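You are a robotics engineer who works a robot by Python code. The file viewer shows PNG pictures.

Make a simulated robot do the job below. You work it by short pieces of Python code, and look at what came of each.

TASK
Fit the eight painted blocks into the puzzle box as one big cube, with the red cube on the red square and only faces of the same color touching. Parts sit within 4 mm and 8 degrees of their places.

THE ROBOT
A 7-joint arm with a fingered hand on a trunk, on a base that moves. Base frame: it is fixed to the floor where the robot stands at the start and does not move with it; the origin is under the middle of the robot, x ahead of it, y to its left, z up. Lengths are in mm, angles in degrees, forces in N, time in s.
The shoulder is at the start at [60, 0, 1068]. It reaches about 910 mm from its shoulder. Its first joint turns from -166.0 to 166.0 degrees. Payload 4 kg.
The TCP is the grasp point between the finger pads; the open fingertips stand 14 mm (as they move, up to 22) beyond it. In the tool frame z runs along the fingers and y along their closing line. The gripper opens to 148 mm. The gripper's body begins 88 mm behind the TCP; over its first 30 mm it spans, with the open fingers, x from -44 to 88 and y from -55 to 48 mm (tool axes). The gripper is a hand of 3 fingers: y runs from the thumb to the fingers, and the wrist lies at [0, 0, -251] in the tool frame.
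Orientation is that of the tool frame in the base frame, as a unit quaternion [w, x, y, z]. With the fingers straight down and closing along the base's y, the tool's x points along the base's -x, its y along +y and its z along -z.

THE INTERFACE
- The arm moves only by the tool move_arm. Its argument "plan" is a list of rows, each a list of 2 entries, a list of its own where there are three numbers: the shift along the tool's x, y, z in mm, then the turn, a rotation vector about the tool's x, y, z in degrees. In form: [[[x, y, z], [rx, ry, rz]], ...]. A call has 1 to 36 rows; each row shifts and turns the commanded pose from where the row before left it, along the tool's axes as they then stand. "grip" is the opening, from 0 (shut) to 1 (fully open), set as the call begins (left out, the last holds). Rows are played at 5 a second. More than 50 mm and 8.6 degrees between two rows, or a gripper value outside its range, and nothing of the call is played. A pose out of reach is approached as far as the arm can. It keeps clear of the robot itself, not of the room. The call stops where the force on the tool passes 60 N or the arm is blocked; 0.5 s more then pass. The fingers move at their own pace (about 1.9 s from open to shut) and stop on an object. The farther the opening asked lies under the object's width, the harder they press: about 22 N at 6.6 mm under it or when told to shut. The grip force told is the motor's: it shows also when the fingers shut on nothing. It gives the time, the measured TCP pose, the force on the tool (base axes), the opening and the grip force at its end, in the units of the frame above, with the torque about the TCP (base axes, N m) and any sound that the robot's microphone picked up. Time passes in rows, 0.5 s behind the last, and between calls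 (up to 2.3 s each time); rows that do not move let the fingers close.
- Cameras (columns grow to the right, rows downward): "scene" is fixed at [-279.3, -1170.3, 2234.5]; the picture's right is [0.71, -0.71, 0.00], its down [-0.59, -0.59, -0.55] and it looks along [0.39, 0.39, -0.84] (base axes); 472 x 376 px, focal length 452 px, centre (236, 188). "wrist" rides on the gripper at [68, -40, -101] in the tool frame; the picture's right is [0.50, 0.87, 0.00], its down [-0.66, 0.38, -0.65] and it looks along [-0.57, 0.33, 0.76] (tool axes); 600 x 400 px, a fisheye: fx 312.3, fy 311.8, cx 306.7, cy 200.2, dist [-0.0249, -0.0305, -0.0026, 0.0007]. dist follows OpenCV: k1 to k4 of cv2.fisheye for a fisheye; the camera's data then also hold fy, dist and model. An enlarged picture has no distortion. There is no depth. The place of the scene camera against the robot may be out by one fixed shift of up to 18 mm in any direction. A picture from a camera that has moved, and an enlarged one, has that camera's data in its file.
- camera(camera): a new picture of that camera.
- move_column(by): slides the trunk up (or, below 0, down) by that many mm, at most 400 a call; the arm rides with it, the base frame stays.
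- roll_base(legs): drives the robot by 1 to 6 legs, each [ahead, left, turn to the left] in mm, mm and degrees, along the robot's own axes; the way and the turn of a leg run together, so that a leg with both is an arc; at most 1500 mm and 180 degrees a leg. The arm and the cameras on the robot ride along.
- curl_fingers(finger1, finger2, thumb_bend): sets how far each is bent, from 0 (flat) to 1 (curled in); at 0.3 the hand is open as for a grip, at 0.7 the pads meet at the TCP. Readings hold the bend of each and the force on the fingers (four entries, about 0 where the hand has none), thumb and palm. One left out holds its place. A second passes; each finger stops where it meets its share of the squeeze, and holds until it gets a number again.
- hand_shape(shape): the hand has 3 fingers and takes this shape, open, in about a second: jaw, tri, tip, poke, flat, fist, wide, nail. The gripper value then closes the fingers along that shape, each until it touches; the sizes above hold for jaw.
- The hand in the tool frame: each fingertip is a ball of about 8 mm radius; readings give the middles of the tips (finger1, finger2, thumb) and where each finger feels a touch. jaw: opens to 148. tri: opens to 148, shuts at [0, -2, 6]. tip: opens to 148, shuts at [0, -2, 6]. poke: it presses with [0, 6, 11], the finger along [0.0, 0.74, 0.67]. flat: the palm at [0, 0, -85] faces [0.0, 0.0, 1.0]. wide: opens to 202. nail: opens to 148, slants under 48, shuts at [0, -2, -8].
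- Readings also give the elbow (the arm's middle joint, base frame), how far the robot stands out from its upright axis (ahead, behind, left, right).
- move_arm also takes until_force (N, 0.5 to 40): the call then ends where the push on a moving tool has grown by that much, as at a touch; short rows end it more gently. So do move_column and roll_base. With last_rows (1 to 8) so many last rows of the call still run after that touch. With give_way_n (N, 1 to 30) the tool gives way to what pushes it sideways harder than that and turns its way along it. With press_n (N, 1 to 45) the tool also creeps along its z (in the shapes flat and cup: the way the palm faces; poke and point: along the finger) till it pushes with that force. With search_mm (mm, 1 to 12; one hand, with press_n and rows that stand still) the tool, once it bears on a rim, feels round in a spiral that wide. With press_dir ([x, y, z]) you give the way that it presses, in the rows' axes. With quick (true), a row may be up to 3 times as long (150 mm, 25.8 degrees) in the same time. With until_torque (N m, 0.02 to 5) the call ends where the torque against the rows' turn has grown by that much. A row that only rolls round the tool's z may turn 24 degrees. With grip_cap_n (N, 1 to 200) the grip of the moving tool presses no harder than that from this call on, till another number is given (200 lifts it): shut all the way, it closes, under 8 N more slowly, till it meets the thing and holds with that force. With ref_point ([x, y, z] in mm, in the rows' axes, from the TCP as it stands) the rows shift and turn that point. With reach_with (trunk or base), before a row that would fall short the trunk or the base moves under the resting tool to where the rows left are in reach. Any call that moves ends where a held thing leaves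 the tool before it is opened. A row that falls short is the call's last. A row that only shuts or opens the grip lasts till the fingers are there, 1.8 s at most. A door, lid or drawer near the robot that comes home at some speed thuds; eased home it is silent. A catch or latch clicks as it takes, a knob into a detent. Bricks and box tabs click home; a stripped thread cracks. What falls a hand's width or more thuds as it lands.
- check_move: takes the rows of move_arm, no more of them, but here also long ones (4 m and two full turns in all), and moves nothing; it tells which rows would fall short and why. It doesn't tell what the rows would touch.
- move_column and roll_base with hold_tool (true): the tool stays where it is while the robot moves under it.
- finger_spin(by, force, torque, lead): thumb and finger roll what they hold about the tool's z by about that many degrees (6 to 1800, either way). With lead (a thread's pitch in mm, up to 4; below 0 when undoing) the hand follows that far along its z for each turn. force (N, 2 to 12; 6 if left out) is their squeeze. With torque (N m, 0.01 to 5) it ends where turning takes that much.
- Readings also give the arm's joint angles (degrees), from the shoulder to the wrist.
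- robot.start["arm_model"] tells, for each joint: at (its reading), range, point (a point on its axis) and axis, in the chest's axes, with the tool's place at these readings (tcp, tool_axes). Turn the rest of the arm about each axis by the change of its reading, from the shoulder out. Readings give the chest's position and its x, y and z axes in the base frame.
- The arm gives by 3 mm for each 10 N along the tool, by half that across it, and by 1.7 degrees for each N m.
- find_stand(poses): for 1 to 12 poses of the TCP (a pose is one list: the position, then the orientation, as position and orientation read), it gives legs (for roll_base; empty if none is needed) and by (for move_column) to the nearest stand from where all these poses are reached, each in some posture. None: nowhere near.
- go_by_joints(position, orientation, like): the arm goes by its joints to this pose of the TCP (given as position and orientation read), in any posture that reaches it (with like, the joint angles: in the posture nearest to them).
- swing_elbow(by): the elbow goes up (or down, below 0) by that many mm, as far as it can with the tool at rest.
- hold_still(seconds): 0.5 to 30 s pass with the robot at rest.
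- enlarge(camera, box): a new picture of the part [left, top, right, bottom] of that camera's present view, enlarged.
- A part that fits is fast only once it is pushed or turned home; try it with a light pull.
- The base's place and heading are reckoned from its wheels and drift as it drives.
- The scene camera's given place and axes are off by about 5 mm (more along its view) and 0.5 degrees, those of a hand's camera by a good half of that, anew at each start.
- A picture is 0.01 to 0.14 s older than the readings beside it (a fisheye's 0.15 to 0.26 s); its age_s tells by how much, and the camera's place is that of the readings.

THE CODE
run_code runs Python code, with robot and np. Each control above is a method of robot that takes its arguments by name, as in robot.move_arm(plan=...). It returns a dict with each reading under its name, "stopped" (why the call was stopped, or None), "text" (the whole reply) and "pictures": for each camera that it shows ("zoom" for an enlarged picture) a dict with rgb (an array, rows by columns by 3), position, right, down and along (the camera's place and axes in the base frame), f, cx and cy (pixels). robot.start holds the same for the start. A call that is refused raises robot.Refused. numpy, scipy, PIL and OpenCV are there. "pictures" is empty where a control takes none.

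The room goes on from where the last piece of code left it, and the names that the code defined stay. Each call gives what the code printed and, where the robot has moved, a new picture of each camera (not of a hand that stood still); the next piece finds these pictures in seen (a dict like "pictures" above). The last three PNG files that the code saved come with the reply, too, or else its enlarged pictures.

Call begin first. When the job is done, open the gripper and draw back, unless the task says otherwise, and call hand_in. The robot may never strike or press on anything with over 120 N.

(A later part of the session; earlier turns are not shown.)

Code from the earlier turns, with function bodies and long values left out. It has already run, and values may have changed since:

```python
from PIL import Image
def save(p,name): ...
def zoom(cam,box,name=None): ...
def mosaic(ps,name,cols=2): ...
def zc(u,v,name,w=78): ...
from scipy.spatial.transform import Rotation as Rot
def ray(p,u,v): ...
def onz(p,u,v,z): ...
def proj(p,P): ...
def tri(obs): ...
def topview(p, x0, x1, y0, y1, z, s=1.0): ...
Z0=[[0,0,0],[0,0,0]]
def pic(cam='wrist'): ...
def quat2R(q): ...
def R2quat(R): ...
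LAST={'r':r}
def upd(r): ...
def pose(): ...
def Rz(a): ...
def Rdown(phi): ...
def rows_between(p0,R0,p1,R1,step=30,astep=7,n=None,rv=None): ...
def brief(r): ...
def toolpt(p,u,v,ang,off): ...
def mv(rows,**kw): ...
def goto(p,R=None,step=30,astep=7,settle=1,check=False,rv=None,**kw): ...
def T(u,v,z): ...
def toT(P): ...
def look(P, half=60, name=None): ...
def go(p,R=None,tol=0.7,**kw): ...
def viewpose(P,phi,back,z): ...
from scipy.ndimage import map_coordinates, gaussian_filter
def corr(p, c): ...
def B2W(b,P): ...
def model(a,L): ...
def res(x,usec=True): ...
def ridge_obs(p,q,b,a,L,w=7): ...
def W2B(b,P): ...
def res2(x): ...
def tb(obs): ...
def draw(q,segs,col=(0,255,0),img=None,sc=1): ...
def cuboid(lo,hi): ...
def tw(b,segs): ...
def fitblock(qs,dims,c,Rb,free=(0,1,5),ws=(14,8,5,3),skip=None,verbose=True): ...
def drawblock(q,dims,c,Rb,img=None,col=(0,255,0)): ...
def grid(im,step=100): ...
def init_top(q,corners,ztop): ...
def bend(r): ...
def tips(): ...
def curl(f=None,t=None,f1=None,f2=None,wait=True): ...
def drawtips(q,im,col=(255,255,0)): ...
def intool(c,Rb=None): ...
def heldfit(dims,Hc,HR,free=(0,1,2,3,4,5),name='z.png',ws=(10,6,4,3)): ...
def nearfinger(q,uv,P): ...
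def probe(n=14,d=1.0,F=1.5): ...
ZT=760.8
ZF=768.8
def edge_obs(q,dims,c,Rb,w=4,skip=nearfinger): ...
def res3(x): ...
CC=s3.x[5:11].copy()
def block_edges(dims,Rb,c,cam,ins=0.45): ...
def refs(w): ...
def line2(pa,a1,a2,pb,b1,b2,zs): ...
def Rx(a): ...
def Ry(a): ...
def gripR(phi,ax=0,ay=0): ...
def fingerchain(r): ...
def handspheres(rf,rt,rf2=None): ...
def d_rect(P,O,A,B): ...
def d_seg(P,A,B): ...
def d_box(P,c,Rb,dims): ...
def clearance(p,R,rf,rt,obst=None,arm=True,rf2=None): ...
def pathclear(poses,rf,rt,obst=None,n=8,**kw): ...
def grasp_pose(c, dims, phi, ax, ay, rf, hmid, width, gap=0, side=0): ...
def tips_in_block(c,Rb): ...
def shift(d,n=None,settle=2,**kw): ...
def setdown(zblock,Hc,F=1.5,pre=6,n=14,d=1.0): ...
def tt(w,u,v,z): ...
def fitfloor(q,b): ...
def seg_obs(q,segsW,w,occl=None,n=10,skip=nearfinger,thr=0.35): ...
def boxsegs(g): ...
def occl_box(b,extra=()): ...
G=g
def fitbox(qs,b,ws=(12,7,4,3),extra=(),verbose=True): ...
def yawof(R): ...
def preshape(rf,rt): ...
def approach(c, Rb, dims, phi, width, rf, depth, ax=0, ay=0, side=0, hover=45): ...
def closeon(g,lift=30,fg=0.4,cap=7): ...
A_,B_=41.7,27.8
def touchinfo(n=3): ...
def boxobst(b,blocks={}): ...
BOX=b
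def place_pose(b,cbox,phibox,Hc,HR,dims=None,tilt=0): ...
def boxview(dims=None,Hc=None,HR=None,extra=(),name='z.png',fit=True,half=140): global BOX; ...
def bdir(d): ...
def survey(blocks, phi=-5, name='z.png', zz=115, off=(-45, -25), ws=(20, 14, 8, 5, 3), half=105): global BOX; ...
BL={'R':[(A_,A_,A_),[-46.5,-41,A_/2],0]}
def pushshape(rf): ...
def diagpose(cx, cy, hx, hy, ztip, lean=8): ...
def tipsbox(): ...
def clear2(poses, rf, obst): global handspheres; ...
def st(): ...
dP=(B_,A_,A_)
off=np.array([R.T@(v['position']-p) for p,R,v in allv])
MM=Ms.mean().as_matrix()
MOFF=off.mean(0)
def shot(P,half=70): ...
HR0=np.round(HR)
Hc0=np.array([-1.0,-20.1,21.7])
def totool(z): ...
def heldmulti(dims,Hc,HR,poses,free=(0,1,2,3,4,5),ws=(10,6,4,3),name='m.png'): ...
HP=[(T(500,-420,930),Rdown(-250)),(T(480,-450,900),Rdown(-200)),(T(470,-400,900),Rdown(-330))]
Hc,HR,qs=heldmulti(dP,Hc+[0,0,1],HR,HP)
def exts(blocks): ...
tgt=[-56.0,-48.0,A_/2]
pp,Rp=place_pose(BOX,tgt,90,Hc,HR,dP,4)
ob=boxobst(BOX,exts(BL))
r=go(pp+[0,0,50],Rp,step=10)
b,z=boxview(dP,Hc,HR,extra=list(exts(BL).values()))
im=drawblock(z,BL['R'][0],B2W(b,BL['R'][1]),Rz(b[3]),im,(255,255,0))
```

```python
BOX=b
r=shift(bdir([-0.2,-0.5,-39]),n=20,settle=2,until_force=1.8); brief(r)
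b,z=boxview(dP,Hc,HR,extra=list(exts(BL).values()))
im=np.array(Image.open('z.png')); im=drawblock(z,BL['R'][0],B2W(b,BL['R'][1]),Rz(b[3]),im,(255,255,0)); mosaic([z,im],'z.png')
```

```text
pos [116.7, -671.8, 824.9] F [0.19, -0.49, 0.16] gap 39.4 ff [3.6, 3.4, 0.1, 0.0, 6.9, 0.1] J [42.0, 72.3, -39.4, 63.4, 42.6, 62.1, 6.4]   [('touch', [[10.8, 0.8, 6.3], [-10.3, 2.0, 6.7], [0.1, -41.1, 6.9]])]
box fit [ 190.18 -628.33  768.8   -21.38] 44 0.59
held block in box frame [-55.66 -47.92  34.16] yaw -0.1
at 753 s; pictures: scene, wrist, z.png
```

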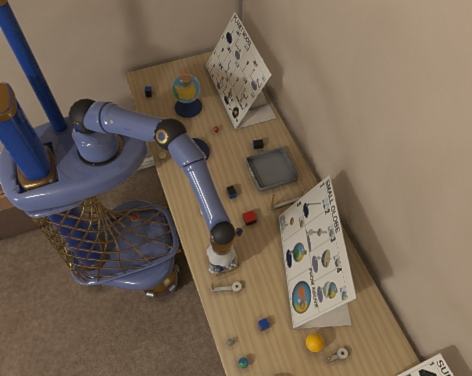

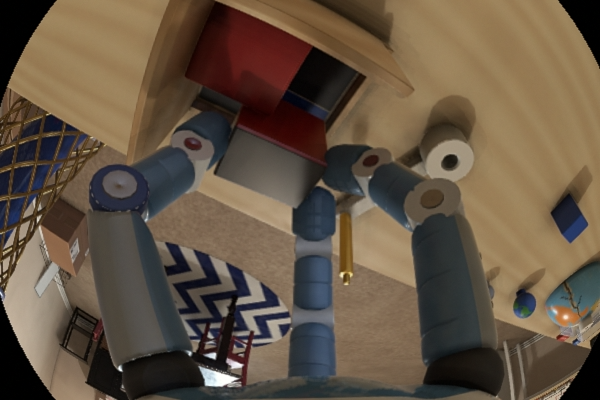

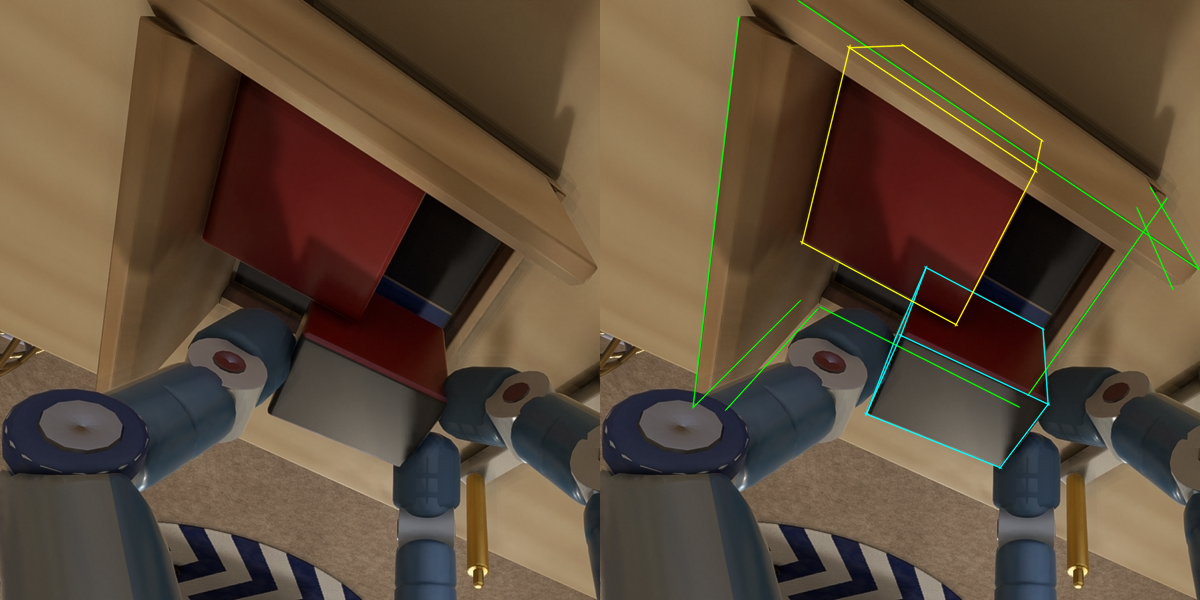

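```python
r=shift([0,0,-16],n=16,settle=0,until_force=1.8); r=upd(robot.hold_still(seconds=0.5)); brief(r)
p,R=pose(); cb=W2B(BOX,p+R@Hc); print(cb)
if cb[2]<24.5:
    r=curl(f=16,t=53)
    r=shift([0,0,20],n=6,until_force=3); brief(r)
    r=shift([0,0,70],n=6)
    r=mv([Z0]*8,grip=1.0)
    BL['P1']=[(B_,A_,A_),[-56,-47.5,A_/2],0]
    z=survey(BL,phi=-20,ws=(14,8,5,3))
```

```text
STOPPED: stopped in row 16: the force on the tool changed by as much as was asked; the commanded pose now lies on the row's line, as far along as the tool got
pos [115.7, -671.7, 811.7] F [-0.61, 0.18, 0.86] gap 39.2 ff [3.8, 3.3, 0.1, 0.0, 7.4, 0.1] J [42.4, 73.7, -38.9, 62.6, 42.9, 61.2, 6.5]   [('touch', [[9.5, 1.3, 6.0], [-10.3, 1.4, 6.8], [0.2, -40.8, 6.7]])]
[-55.15 -47.85  22.2 ]
tips [[14.7, 9.8, 5.4], [-15.0, 9.1, 5.7], [0.3, -54.5, 5.6]] bend [0.65, 0.65, 0.45] ff [0.1, 0.1, 0.0, 0.0, 0.0, 0.0] grip 0.0 None
pos [115.6, -671.9, 831.4] F [0.43, 0.0, -0.53] gap 50.1 ff [0.0, 0.0, 0.0, 0.0, 0.0, 0.1] J [41.9, 71.3, -39.4, 63.9, 42.0, 62.4, 6.5]   []
box fit [ 193.1  -627.95  768.8   -21.86] 63 0.48
R centre [-19.96 -19.42  20.85] yaw -0.6 x [-40.8   0.9] y [-40.3   1.4]
P1 centre [-55.89 -48.54  20.85] yaw -0.2 x [-69.8 -42. ] y [-69.4 -27.7]
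at 771 s; pictures: scene, wrist, z.png
```

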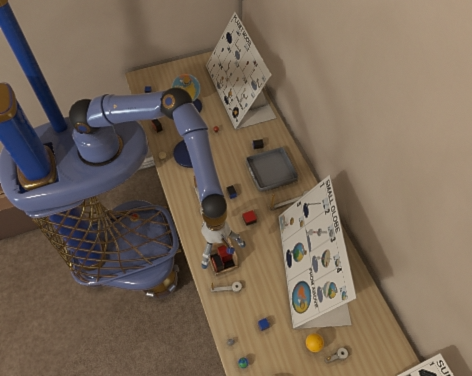

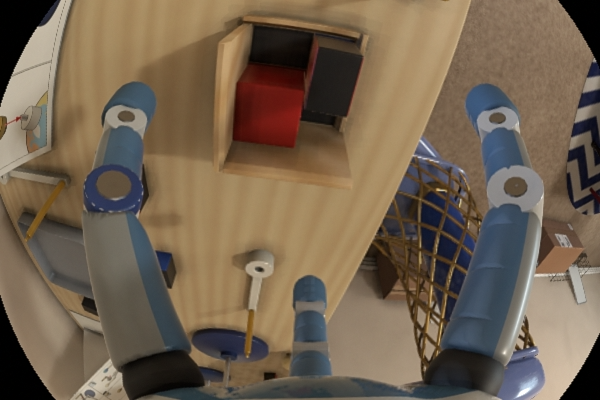

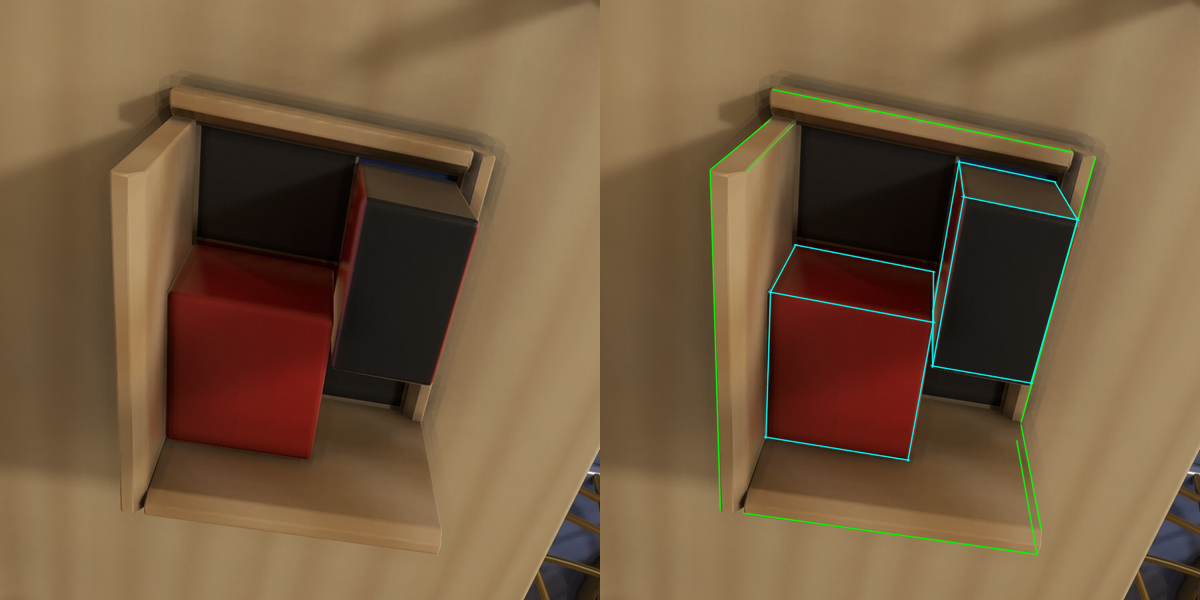

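```python
def pushhome(name,tx,ty,ztip,rf=19,gap=3.5,lean=8,shape=True,maxover=3.0):
    v=BL[name]; hx,hy=v[0][0]/2,v[0][1]/2; c=v[1]
    if shape:
        r=go(B2W(BOX,[c[0]-10,c[1]-10,max(125,pose()[0][2]-ZF)]),Rdown(BOX[3]+45)); pushshape(rf)
    ps,Rs=diagpose(c[0]-gap,c[1]-gap,hx,hy,ztip,lean); pe,_=diagpose(tx,ty,hx,hy,ztip,lean)
    dx,dy=tx-c[0],ty-c[1]
    # the short axis waits till the end
    mid=diagpose(tx-2.5,ty-2.5,hx,hy,ztip,lean)[0]
    ex=exts(BL); ex.pop(name)
    cl=clear2([(ps+[0,0,60],Rs),(ps,Rs),(pe,Rs)],rf+1,boxobst(BOX,ex)); print(cl)
    assert min(x[0] for x in cl.values())>0.5
    r=go(ps+[0,0,45],Rs); r=goto(ps,Rs,step=4,settle=3,until_force=2); st()
    if r['stopped']: return
    r=goto(mid,Rs,step=2,settle=4,until_force=2.5); st()
    if r['stopped']: return
    nx=ny=0
    for i in range(14):
        ff=LAST['r']['finger forces']
        sx=0.6 if (ff[1]<0.55 and nx<2.5+maxover) else 0; sy=0.6 if (ff[0]<0.55 and ny<2.5+maxover) else 0
        if sx==0 and sy==0: break
        nx+=sx;ny+=sy
        r=shift(bdir([sx,sy,0]),n=1,settle=4); 
    st(); print('steps',nx,ny)
    v[1]=np.array([tx,ty,c[2]]); v[2]=0
def retreat(up=100):
    r=shift(bdir([-4,-4,0]),n=2)
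    if r['stopped']: r=shift(bdir([-2,-2,0]),n=1)
    r=shift(bdir([-4,-4,up]),n=12)
pushhome('P1',-40.9-B_/2,0.8-A_/2,21)
retreat(); r=mv([Z0]*12,grip=1.0)
z=survey(BL,phi=-20,ws=(10,6,4,3))
```

```text
tips [[17.1, 10.4, 5.9], [-16.9, 10.8, 5.7], [0.2, 28.9, -38.2]] bend [0.64, 0.64, 1.0] ff [0.0, 0.1, 0.1, 0.0, 0.0, 0.1] grip 0.1 None
[[ 17.1  10.4   5.9]
 [-16.9  10.8   5.7]
 [  0.2  28.9 -38.2]] [0.1, 0.0, 0.0, 0.0, 0.1, 0.1]
{'uwall': (41.3, 'f11'), 'vwall': (15.6, 'thf'), 'frim': (4.9, 'f20'), 'rrim': (4.9, 'f10'), 'table': (20.9, 'f10'), 'hub2': (37.9, 'f10'), 'pin2': (31.6, 'thf'), 'R': (6.0, 'f10')}
tips [[-57.7, -80.9, 19.7], [-82.0, -57.1, 19.9]] Fbox [ 0.15 -0.37 -0.17] ff [0.0, 0.1, 0.0, 0.1, 0.0, 0.1] touch []
tips [[-53.6, -51.8, 21.3], [-77.9, -28.0, 21.5]] Fbox [-0.02 -0.15 -0.14] ff [0.0, 0.0, 0.0, 0.0, 0.0, 0.0] touch []
STOPPED: stopped in row 3: the held thing left the tool; the commanded pose is now the measured one
STOPPED: stopped in row 3: the held thing left the tool; the commanded pose is now the measured one
tips [[-49.6, -44.4, 20.3], [-73.3, -21.3, 21.3]] Fbox [-0.01  0.3   0.22] ff [0.0, 0.2, 0.0, 0.0, 0.0, 0.1] touch []
steps 5.999999999999999 5.999999999999999
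box fit [ 197.51 -628.28  768.8   -25.79] 65 0.41
R centre [-19.94 -19.51  20.85] yaw -0.5 x [-40.8   0.9] y [-40.4   1.3]
P1 centre [-54.52 -19.51  20.85] yaw 0.3 x [-68.4 -40.6] y [-40.4   1.3]
at 826 s; pictures: scene, wrist, z.png
```

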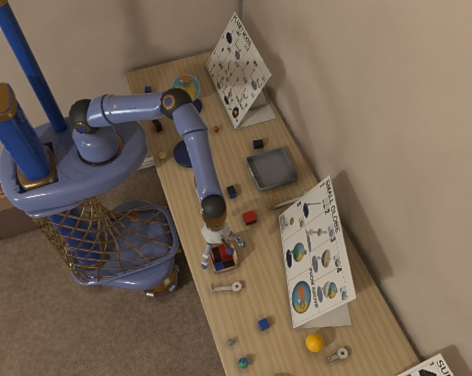

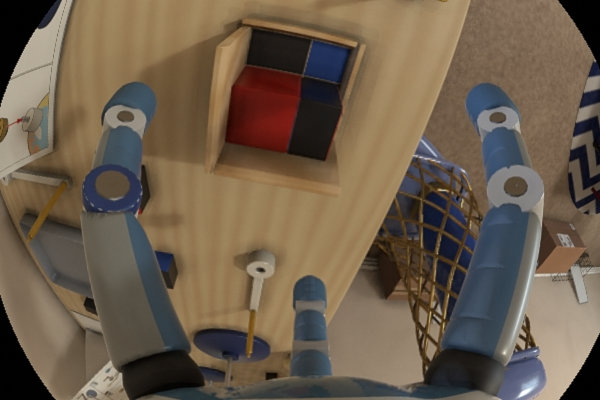

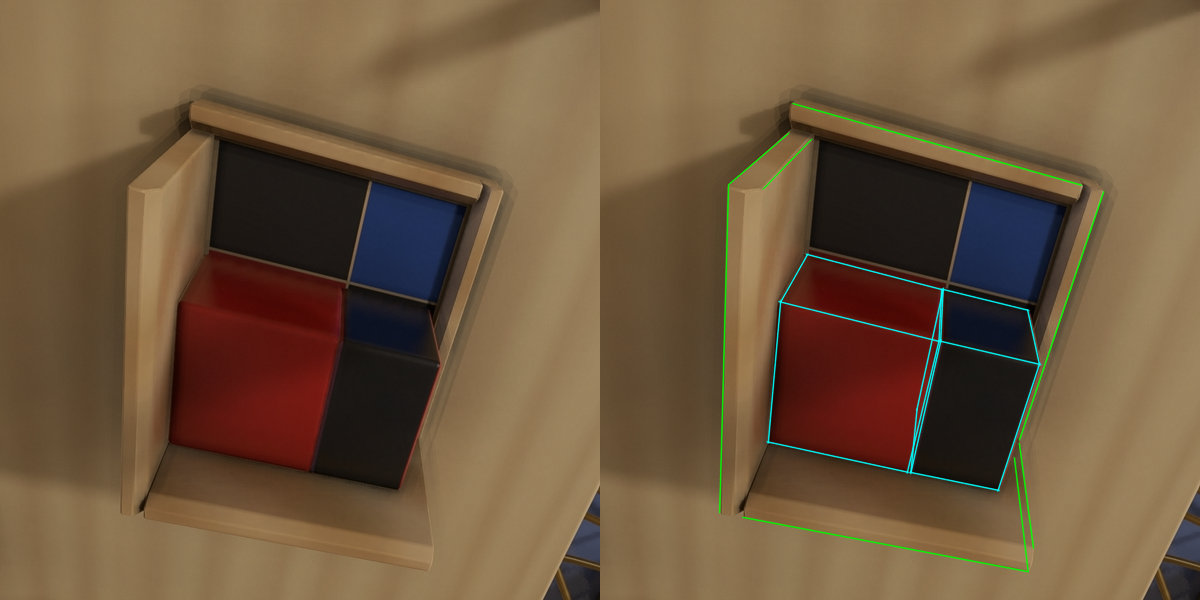

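```python
r=go(T(400,-480,1000),Rdown(-300)); r=go(T(410,-100,1050),Rdown(-200)); r=go(T(350,130,1000),Rdown(-110)); brief(r)
r=go(T(335,120,930),Rdown(-90)); brief(r); print(clearance(*pose(),82,82))
w,z=shot(T(331,156,782),60); save(z,'z.png')
```

```text
pos [372.1, -28.1, 1000.1] F [-0.29, 0.13, -0.14] gap 147.7 ff [0.0, 0.0, 0.0, 0.0, 0.0, 0.0] J [-35.4, 7.7, 0.5, 133.1, -0.1, 39.4, -57.5]   []
pos [354.1, -32.0, 930.0] F [0.04, 0.12, 0.26] gap 147.7 ff [0.1, 0.0, 0.0, 0.0, 0.0, 0.0] J [-36.1, 16.5, 0.0, 139.6, 0.2, 23.9, -77.3]   []
{'sign2': (548.3, 'th0'), 'sign1': (292.1, 'f20'), 'table': (155.0, 'th0'), 'globe': (56.3, 'f20'), 'gbase': (149.9, 'f20'), 'pole': (85.1, 'th0'), 'pin1': (233.6, 'th0'), 'hub1': (262.3, 'th0'), 'tray': (321.0, 'th0'), 'redball': (223.4, 'th0'), 'RBflat': (455.1, 'th0'), 'lwall': (351.2, 'f20'), 'BB1': (196.1, 'f20')}
at 845 s; pictures: scene, wrist, z.png
```

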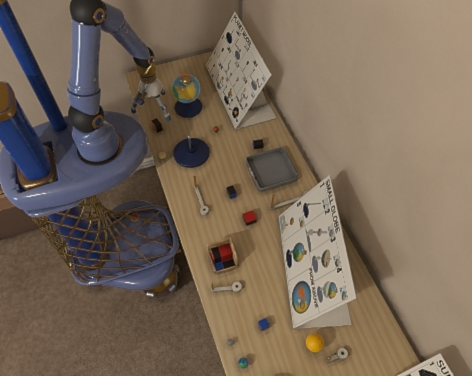

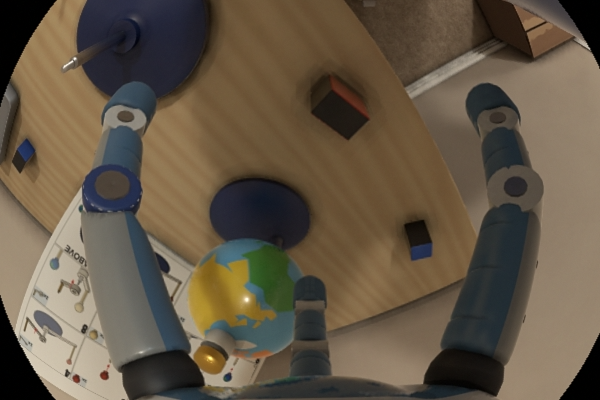

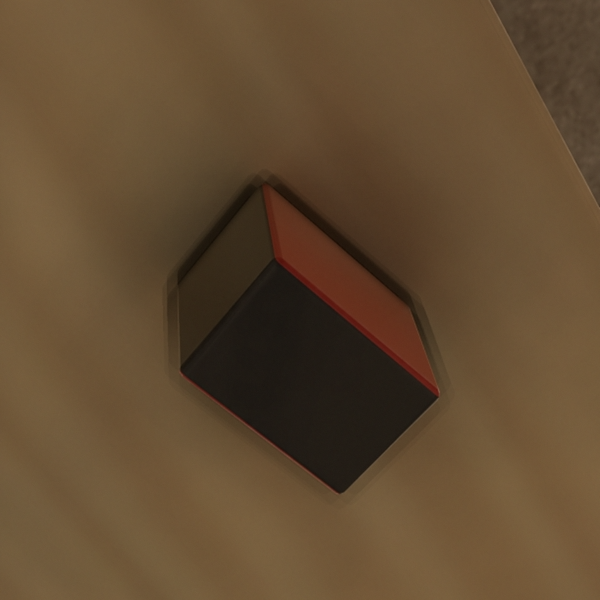

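```python
c,yaw=init_top(z,[(275,259),(179,374),(341,495),(440,395)],ZT+42); c[2]=ZT+21
cP1,RP1=fitblock([z],dP,c,Rz(yaw),ws=(6,4,3)); print(toT(cP1))
for phi in(yawof(RP1)-90,yawof(RP1)+90):
    pg,Rg=grasp_pose(cP1,dP,phi,0,0,10.5,15,A_,gap=4.5)
    way=[pose(),(pg+[0,0,130],Rg),(pg,Rg)]
    print(phi,pathclear(way,11,61))
    rows=sum([rows_between(*a,*b,step=45,astep=8.5) for a,b in zip(way[:-1],way[1:])],[]); print(len(rows),robot.check_move(plan=rows)['text'])
```

```text
sides [26.7, 40.5, 26.6, 40.7] c [362.6   3.1 802.8] yaw -8.4
fit c [362.48   3.1  781.8 ] ypr [-8.41  0.    0.  ] n 84 med 0.53
[328.28 153.71 781.8 ]
-98.40914055913314 {'sign2': (568.5, 'th0'), 'sign1': (283.6, 'f22'), 'table': (28.0, 'f10'), 'globe': (62.5, 'palm'), 'gbase': (87.7, 'f21'), 'pole': (104.2, 'th0'), 'pin1': (253.2, 'th0'), 'hub1': (279.5, 'th0'), 'tray': (338.0, 'th0'), 'redball': (210.8, 'th0'), 'RBflat': (475.5, 'th0'), 'lwall': (311.2, 'wrist'), 'BB1': (129.1, 'f22')}
5 every row is in reach
fingertips at the last pose, as now bent (base frame): [[302.0, 80.0, 797.0], [443.0, 59.0, 798.0], [355.0, -52.0, 797.0]]
81.59085944086686 {'sign2': (560.2, 'fore'), 'sign1': (258.2, 'f12'), 'table': (28.0, 'f10'), 'globe': (27.4, 'cam'), 'gbase': (80.9, 'f11'), 'pole': (104.2, 'th0'), 'pin1': (253.2, 'th0'), 'hub1': (279.5, 'th0'), 'tray': (331.5, 'f12'), 'redball': (179.8, 'f12'), 'RBflat': (475.5, 'th0'), 'lwall': (333.7, 'cam'), 'BB1': (148.2, 'th1')}
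24 would fall short: row 22 (row 22: joint 7 at its end (1 is at the shoulder); short by 32.0 mm and 1.0 degrees; another posture of the arm reaches the last pose; with reach_with the robot looks for a place from which the rows are in reach)
fingertips at the last pose, as now bent (base frame): [[423.0, -74.0, 798.0], [282.0, -53.0, 797.0], [371.0, 58.0, 797.0]]
at 845 s; pictures: scene, wrist
```

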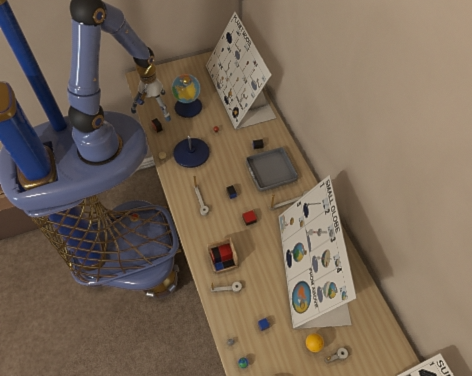

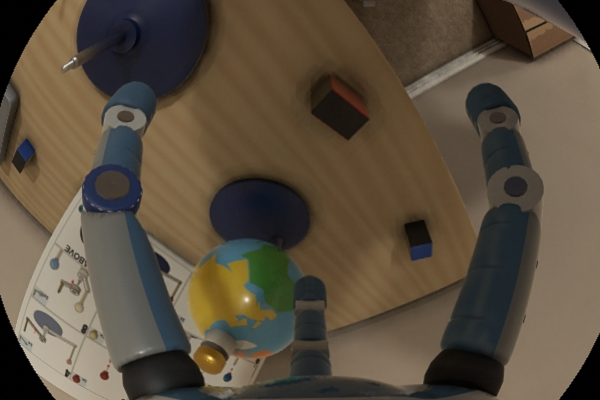

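```python
preshape(11,61)
g=approach(cP1,RP1,dP,yawof(RP1)-90,A_,10.5,6)
```

```text
tips [[16.7, 9.6, 8.5], [-14.6, 8.9, 8.0], [0.1, -62.8, 6.9]] bend [0.64, 0.64, 0.42] ff [0.1, 0.0, 0.0, 0.0, 0.0, 0.0] grip 0.0 None
tips [[10.4, 6.4, 6.0], [-10.0, 7.1, 6.6], [0.1, -62.8, 6.9]]
fit c [363.48   3.37 781.8 ] ypr [-7.17  0.    0.  ] n 66 med 1.08
pos [367.5, 27.9, 804.7] F [0.39, 0.26, 0.05] gap 55.1 ff [0.0, 0.0, 0.0, 0.0, 0.0, 0.1] J [-45.4, 42.5, 0.3, 131.3, 1.8, 6.4, -62.2]   []
fit c [363.88   3.21 781.8 ] ypr [-8.31  0.    0.  ] n 65 med 0.52
tips in grip frame (x to thumb, y, z from centre)
 [[-31.93 -10.07  16.28]
 [-32.53  10.33  15.59]
 [ 37.32  -0.13  15.05]]
at 859 s; pictures: scene, wrist, m.png
```

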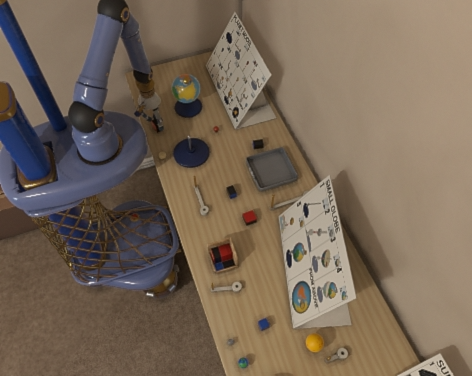

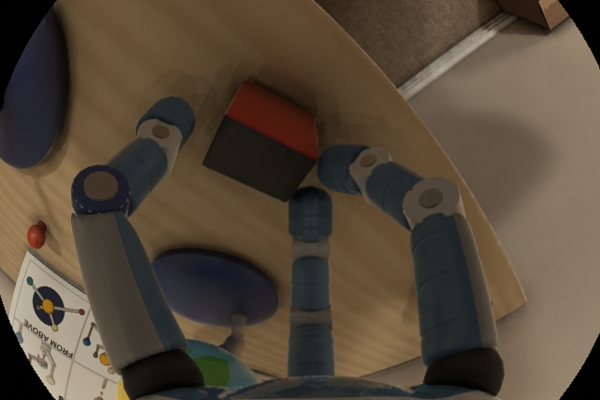

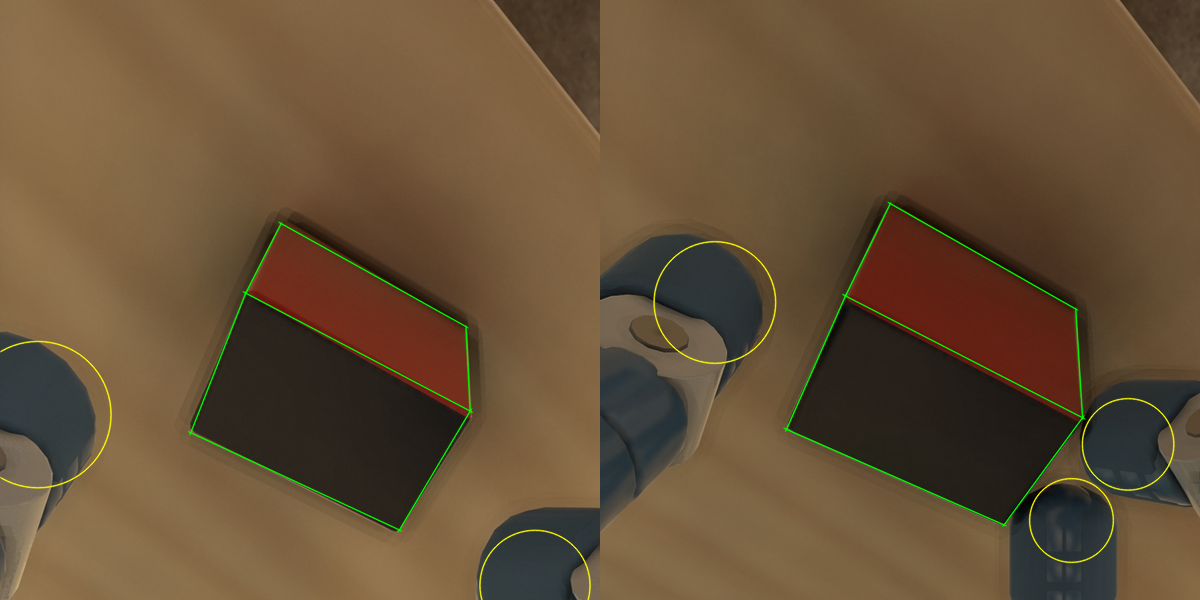

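```python
Hc,HR=closeon(g,cap=7,fg=0.6)
p,R=pose(); r=goto(p+[0,0,60],R,step=12); r=go(T(350,130,1020),R,step=20); r=go(T(400,-100,1030),Rdown(-170)); r=go(T(480,-380,980),Rdown(-200)); brief(r)
ts=touchinfo()
Hc0=np.array([Hc[0],(ts[:2,1].mean()+ts[2,1])/2,Hc[2]])
HP=[(T(490,-440,910),Rdown(-200)),(T(500,-420,920),Rdown(-260)),(T(470,-400,910),Rdown(-330))]
Hc,HR,qs=heldmulti(dP,Hc0,np.round(HR),HP,ws=(14,10,6,4,3),name='m2.png'); print(Hc0)
```

```text
adjust [ 2.78  0.   -0.64]
tips [[10.1, 8.6, 5.0], [-9.7, 6.4, 5.6], [0.6, -45.9, 6.4]] bend [0.67, 0.68, 0.5] ff [3.7, 3.8, 0.0, 0.0, 7.6, 0.0] grip 7.5 [[9.8, 2.1, 6.5], [-9.5, 0.9, 5.8], [-0.2, -40.7, 5.5]]
fit c [362.95   5.64 781.8 ] ypr [-5.01  0.    0.  ] n 58 med 1.23
held [  0.12 -20.51  19.55] touch [[9.4, 1.0, 5.9], [-10.0, 1.4, 6.2], [-0.8, -41.0, 6.0]]
pos [366.6, 26.6, 832.5] F [-0.14, 0.07, -0.2] gap 39.6 ff [3.8, 3.8, 0.0, 0.0, 7.6, 0.0] J [-44.9, 37.1, 0.3, 132.8, 1.3, 10.1, -62.1]   [('touch', [[9.9, 2.0, 5.6], [-9.7, 1.3, 6.3], [-0.3, -40.9, 6.0]])]
pos [278.6, -546.9, 981.4] F [0.5, -0.48, -0.52] gap 39.7 ff [3.7, 3.7, 0.0, 0.1, 7.6, 0.1] J [17.9, 38.8, -33.1, 93.9, 25.1, 54.7, -63.8]   [('touch', [[9.9, 1.6, 5.8], [-10.6, 0.7, 6.4], [-0.5, -39.3, 6.2]])]
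touch mean [[9.966666666666667, 1.9666666666666668, 6.3], [-10.0, 1.0, 5.8], [0.09999999999999999, -40.1, 6.3999999999999995]]
held [ -0.88 -20.32  21.22] rot vs square [1.86 0.99 0.69]
[  0.12 -19.31  19.55]
at 889 s; pictures: scene, wrist, m.png, m2.png
```

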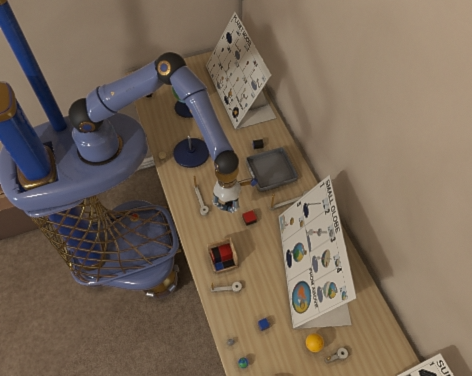

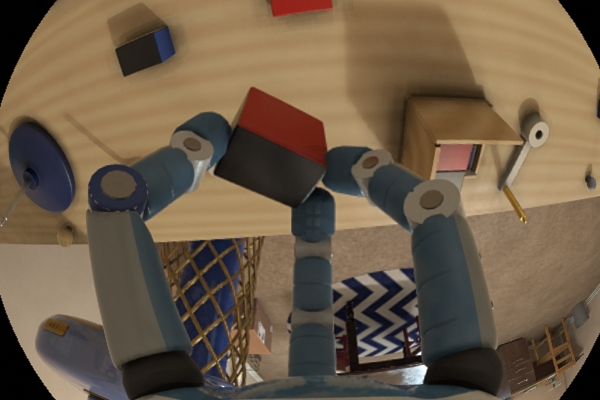

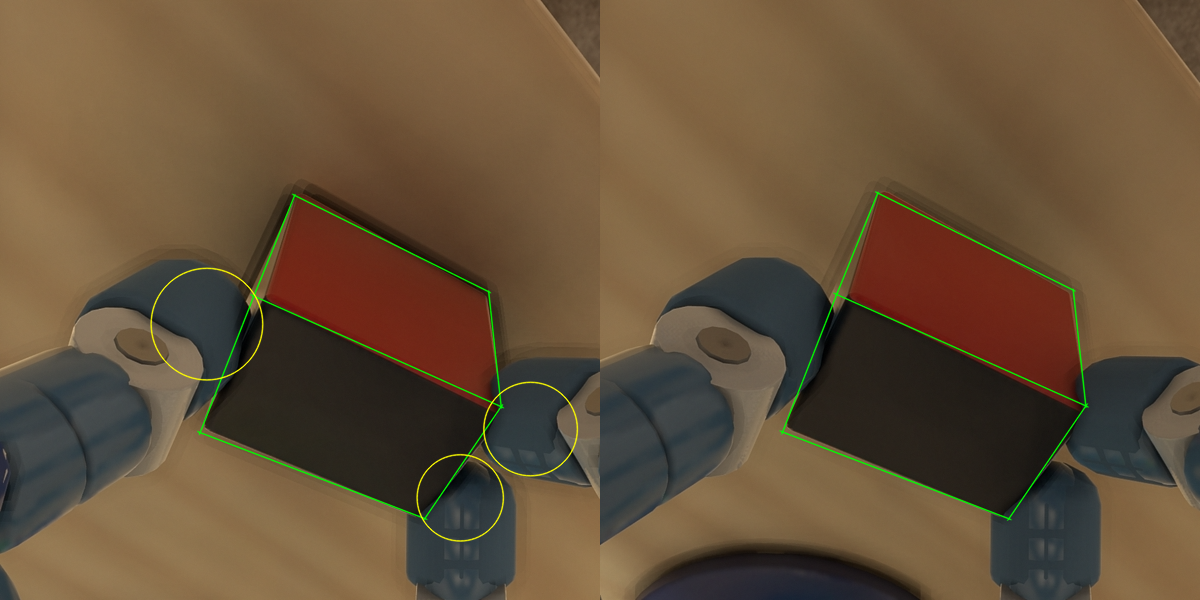

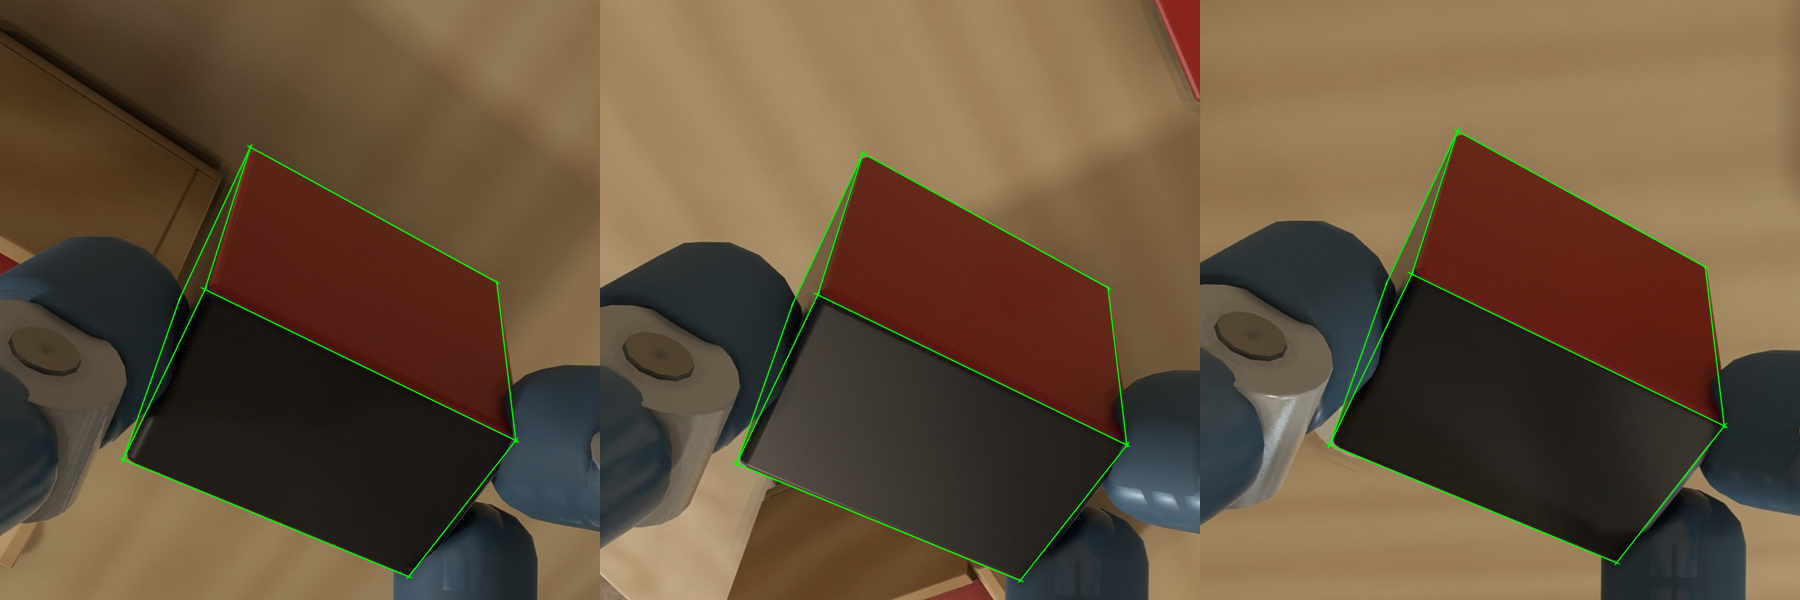

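```python
def heldview(dims,Hc,HR,name='z.png',half=140):
    global BOX
    b,z=boxview(dims,Hc,HR,extra=list(exts(BL).values()),half=half)
    im=np.array(Image.open('z.png'))
    for k,v in BL.items(): im=drawblock(z,v[0],B2W(b,v[1]),Rz(b[3]+v[2]),im,(255,255,0))
    mosaic([z,im],name); BOX=b
    p,R=pose(); print('tilt of block',np.degrees(Rot.from_matrix((Rz(b[3]).T@R@HR)@np.round(Rz(b[3]).T@R@HR).T).as_rotvec()))
    return W2B(b,p+R@Hc)
tgt=[-48.0,-56.0,A_/2]
pp,Rp=place_pose(BOX,tgt,0,Hc,HR,dP,4)
ob=boxobst(BOX,exts(BL))
print(pathclear([(pp+[0,0,80],Rp),(pp,Rp)],12,49,ob,arm=False),'\n', pathclear([(pp+[0,0,80],Rp),(pp,Rp)],16,53,ob,arm=False))
r=go(pp+[0,0,130],Rp,step=20); r=go(pp+[0,0,50],Rp,step=10); brief(r)
cb=heldview(dP,Hc,HR)
```

```text
{'uwall': (5.9, 'th1'), 'vwall': (19.1, 'f21'), 'frim': (20.3, 'f10'), 'rrim': (20.9, 'f10'), 'table': (36.3, 'f10'), 'hub2': (56.6, 'f10'), 'pin2': (30.0, 'f12'), 'R': (7.7, 'th0'), 'P1': (1.7, 'f20')} 
 {'uwall': (3.1, 'th1'), 'vwall': (18.7, 'f21'), 'frim': (20.2, 'f10'), 'rrim': (21.0, 'f10'), 'table': (36.2, 'f10'), 'hub2': (54.0, 'f10'), 'pin2': (29.5, 'f12'), 'R': (7.7, 'th0'), 'P1': (2.6, 'f20')}
pos [109.0, -650.7, 862.6] F [-0.16, 0.13, -0.04] gap 39.7 ff [3.8, 3.7, 0.0, 0.0, 7.4, 0.0] J [31.0, 71.7, -58.4, 79.1, 65.8, 65.9, 81.9]   [('touch', [[10.1, 2.1, 5.9], [-9.8, 1.6, 6.4], [0.2, -40.4, 6.4]])]
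box fit [ 196.75 -624.03  768.8   -21.83] 46 0.55
held block in box frame [-52.31 -56.94  73.66] yaw -4.0
tilt of block [-0.03 -4.19 -3.99]
at 898 s; pictures: scene, wrist, z.png
```

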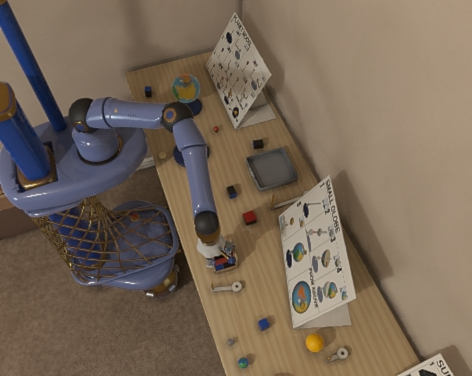

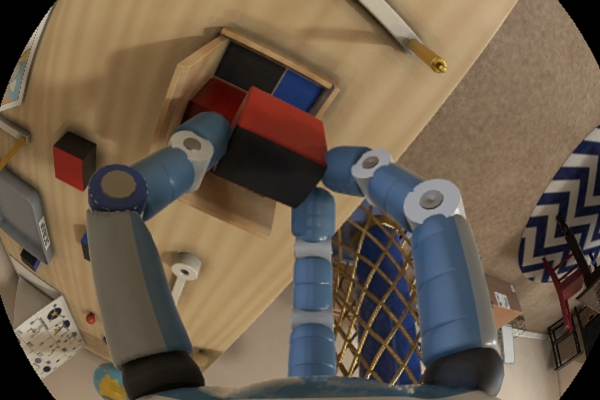

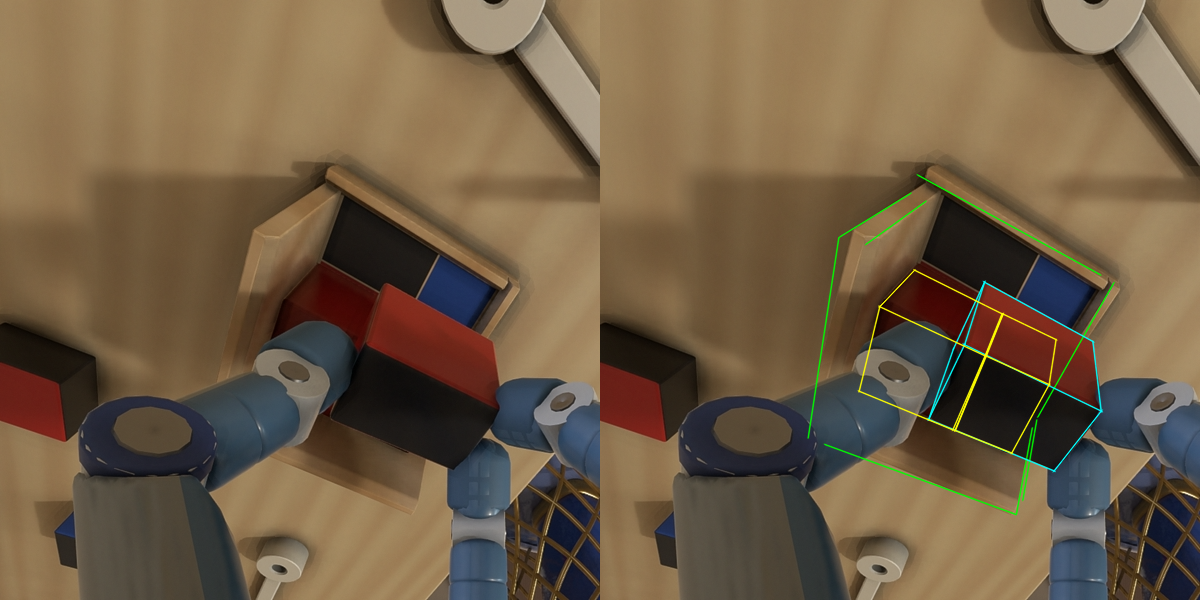

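```python
BOX=np.array([197.51,-628.28,ZF,-25.79])
_fitbox0=fitbox
def gradmaps(q):
    im=gaussian_filter(np.sqrt(np.asarray(q['rgb']).astype(float)),(1.2,1.2,0)); gy,gx=np.gradient(im,axis=(0,1)); return gx,gy
def extrasegs():
    S_=[((0.8,-71.1,0),(0.8,-41,0)),((-71.1,0.8,0),(-41,0.8,0))]
    return [(np.array(a,float),np.array(b,float)) for a,b in S_]
def fitbox(qs,b,ws=(4,3,3),extra=(),verbose=True,span=5,aspan=4):
    b=np.array(b,float); S0=boxsegs(G); data=[]
    for q in qs:
        oc=occl_box(b,extra); Ps=[];Ds=[];Ws=[]
        segs=[(A,B,1 if i<4 else 0.5) for i,(A,B) in enumerate(S0)]
        for k,v in BL.items():
            if abs(v[2])<3: segs+=[(Rz(v[2])@A+v[1],Rz(v[2])@B+v[1],0.5) for A,B,nv in block_edges(v[0],Rz(v[2]),np.array(v[1]),W2B(b,q['position']))]
        for A,B,wt in segs:
            for t in np.linspace(0.06,0.94,12):
                P=A+(B-A)*t; Pw=B2W(b,P); uv=proj(q,Pw)[0]
                if oc(q['position'],Pw) or not(15<uv[0]<585 and 15<uv[1]<585) or nearfinger(q,uv,Pw): continue
                Ps.append(P);Ds.append((B-A)/np.linalg.norm(B-A));Ws.append(wt)
        data.append((q,np.array(Ps),np.array(Ds),np.array(Ws),gradmaps(q)))
    C0=np.array([-35,-35,0.]); cw=B2W(b,C0)
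    def mk(dx,dy,da):
        a=b[3]+da; o=cw+[dx,dy,0]-Rz(a)@C0; return np.array([o[0],o[1],ZF,a])
    def score(bb):
        s_=0
        for q,P,D,Wt,(gx,gy) in data:
            uv=proj(q,B2W(bb,P)); d=proj(q,B2W(bb,P+D))-uv; d/=np.linalg.norm(d,axis=1)[:,None]
            ij=np.clip(np.round(uv).astype(int),0,599); g_=np.linalg.norm(gx[ij[:,1],ij[:,0]]*-d[:,1:2]+gy[ij[:,1],ij[:,0]]*d[:,0:1],axis=1)
            s_+=(np.minimum(g_,0.45)*Wt).sum()
        return s_
    best=max(((score(mk(dx,dy,da)),dx,dy,da) for dx in np.arange(-span,span+.01,0.625) for dy in np.arange(-span,span+.01,0.625) for da in np.arange(-aspan,aspan+.01,0.8)))
    if verbose: print('coarse',np.round(best,2))
    return _fitbox0(qs,mk(*best[1:]),ws=(3,2.5),extra=extra,verbose=verbose)
cb=heldview(dP,Hc,HR)
```

```text
coarse [23.78 -1.25  0.   -0.  ]
box fit [ 196.48 -627.99  768.8   -25.51] 53 0.35
held block in box frame [-50.09 -56.53  73.76] yaw -0.3
tilt of block [ 0.1  -4.19 -0.31]
at 899 s; pictures: scene, wrist, z.png
```

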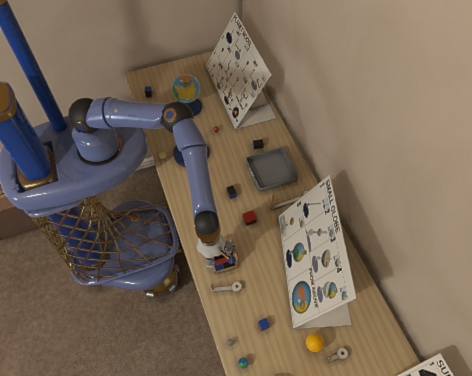

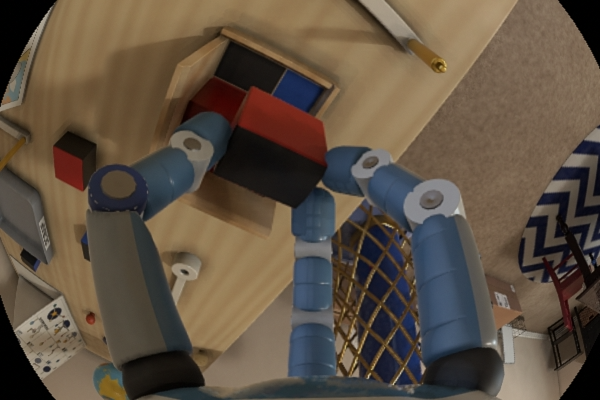

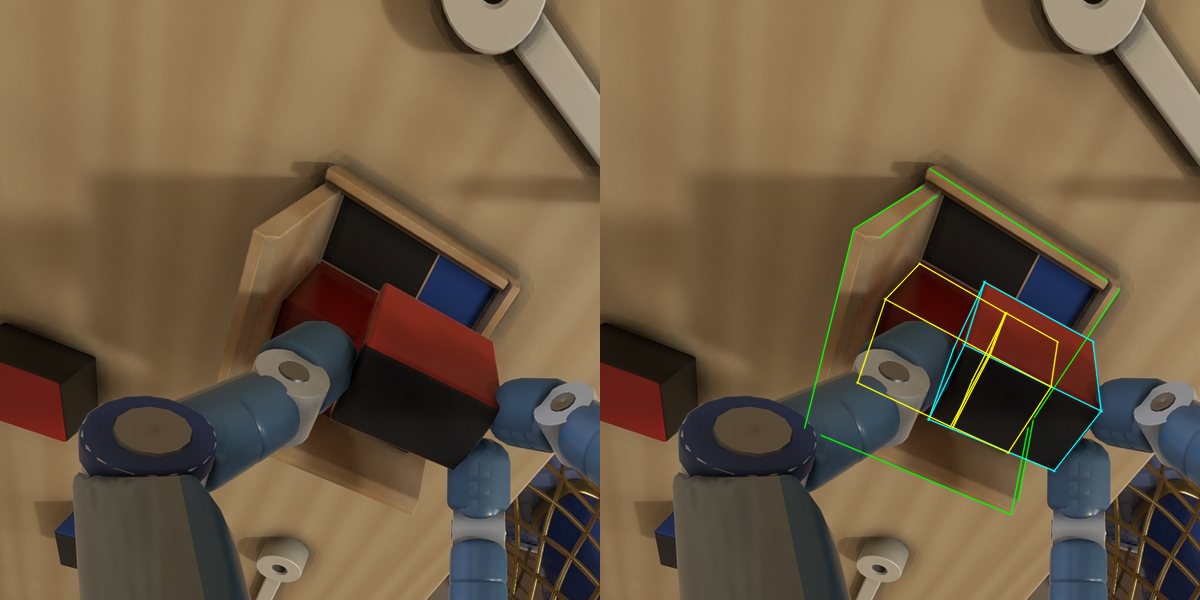

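```python
r=shift(bdir([-49.3-cb[0],-56.1-cb[1],0]),n=1)
r=shift([0,0,33.5-cb[2]],n=20,settle=2,until_force=1.8); brief(r)
cb=heldview(dP,Hc,HR)
```

```text
pos [110.2, -649.6, 821.8] F [0.54, 0.16, -0.33] gap 39.7 ff [3.7, 3.9, 0.0, 0.1, 7.5, 0.0] J [32.2, 75.1, -55.5, 77.9, 67.7, 62.6, 81.5]   [('touch', [[9.1, 1.8, 6.1], [-10.0, 0.6, 5.8], [0.2, -40.4, 6.8]])]
coarse [30.32  1.25  0.62 -0.  ]
box fit [ 197.76 -627.17  768.8   -25.74] 54 0.45
held block in box frame [-48.56 -55.12  32.74] yaw -0.1
tilt of block [ 0.17 -4.21 -0.13]
at 905 s; pictures: scene, wrist, z.png
```

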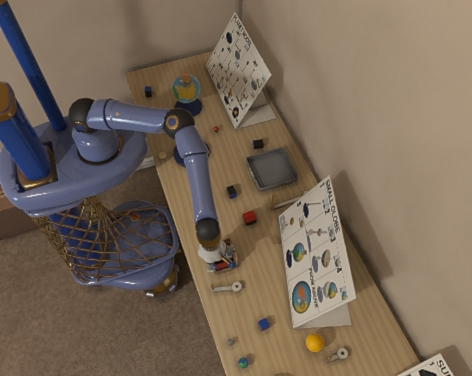

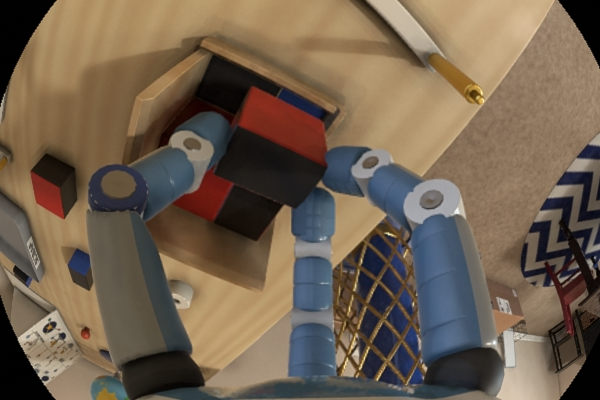

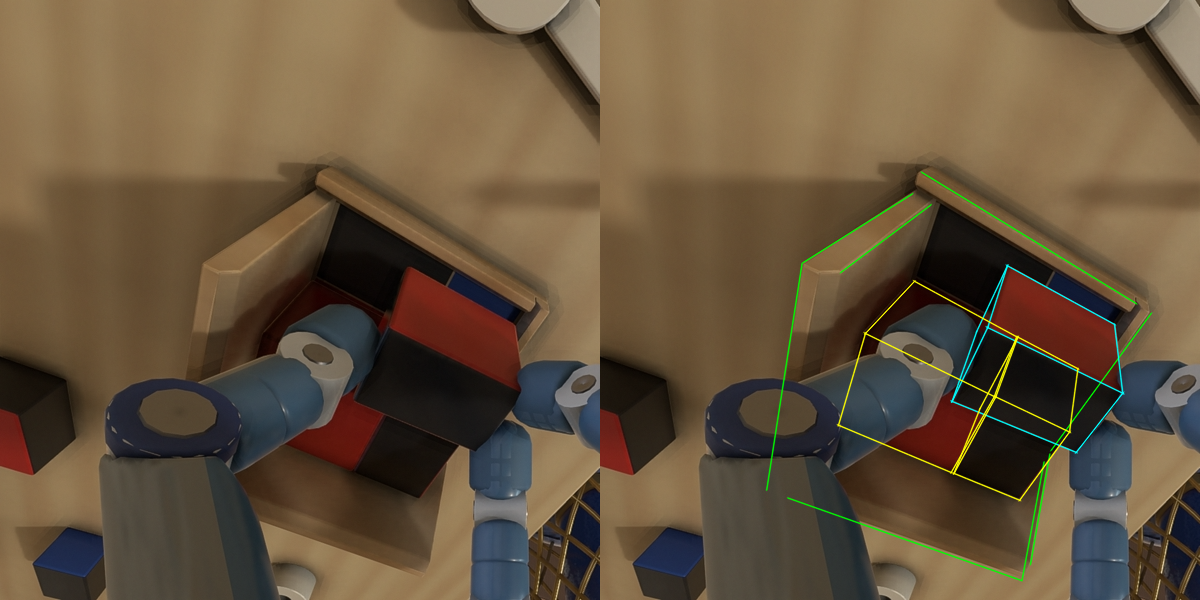

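```python
r=shift(bdir([-0.6,-0.7,0]),n=1)
r=shift([0,0,-15],n=15,settle=0,until_force=1.8); r=upd(robot.hold_still(seconds=0.5)); brief(r)
p,R=pose(); cb=W2B(BOX,p+R@Hc); print(cb)
if cb[2]<24.5:
    r=curl(f=15,t=53)
    r=shift([0,0,20],n=6,until_force=3); brief(r)
    r=shift([0,0,70],n=6)
    r=mv([Z0]*8,grip=1.0)
    BL['P2']=[(A_,B_,A_),[-48,-56,A_/2],0]
    z=survey(BL,phi=-20,ws=(12,8,5,3))
```

```text
STOPPED: stopped in row 13: the force on the tool changed by as much as was asked; the commanded pose now lies on the row's line, as far along as the tool got
pos [110.2, -648.6, 810.4] F [0.09, 0.17, 0.78] gap 39.4 ff [4.0, 3.9, 0.1, 0.0, 7.9, 0.1] J [32.6, 76.2, -54.7, 77.3, 68.2, 61.7, 81.5]   [('touch', [[9.6, 2.0, 6.2], [-10.4, 1.3, 5.2], [0.2, -41.0, 5.7]])]
[-48.41 -55.84  21.25]
tips [[13.2, 8.3, 6.5], [-13.1, 9.0, 4.9], [-1.0, -55.1, 5.8]] bend [0.66, 0.66, 0.45] ff [0.1, 0.0, 0.0, 0.0, 0.0, 0.0] grip 0.1 None
pos [111.3, -649.4, 829.8] F [0.03, 0.16, -0.03] gap 49.3 ff [0.0, 0.0, 0.0, 0.1, 0.1, 0.0] J [32.1, 74.1, -55.6, 78.1, 66.8, 62.9, 81.8]   []
coarse [19.73 -0.62 -1.25 -0.  ]
box fit [ 197.06 -628.18  768.8   -25.69] 64 0.36
R centre [-19.68 -19.51  20.85] yaw 0.3 x [-40.5   1.2] y [-40.4   1.3]
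P1 centre [-54.35 -20.92  20.85] yaw -0.7 x [-68.3 -40.5] y [-41.8  -0.1]
P2 centre [-46.34 -54.86  20.85] yaw -0.4 x [-67.2 -25.5] y [-68.8 -41. ]
at 919 s; pictures: scene, wrist, z.png
```

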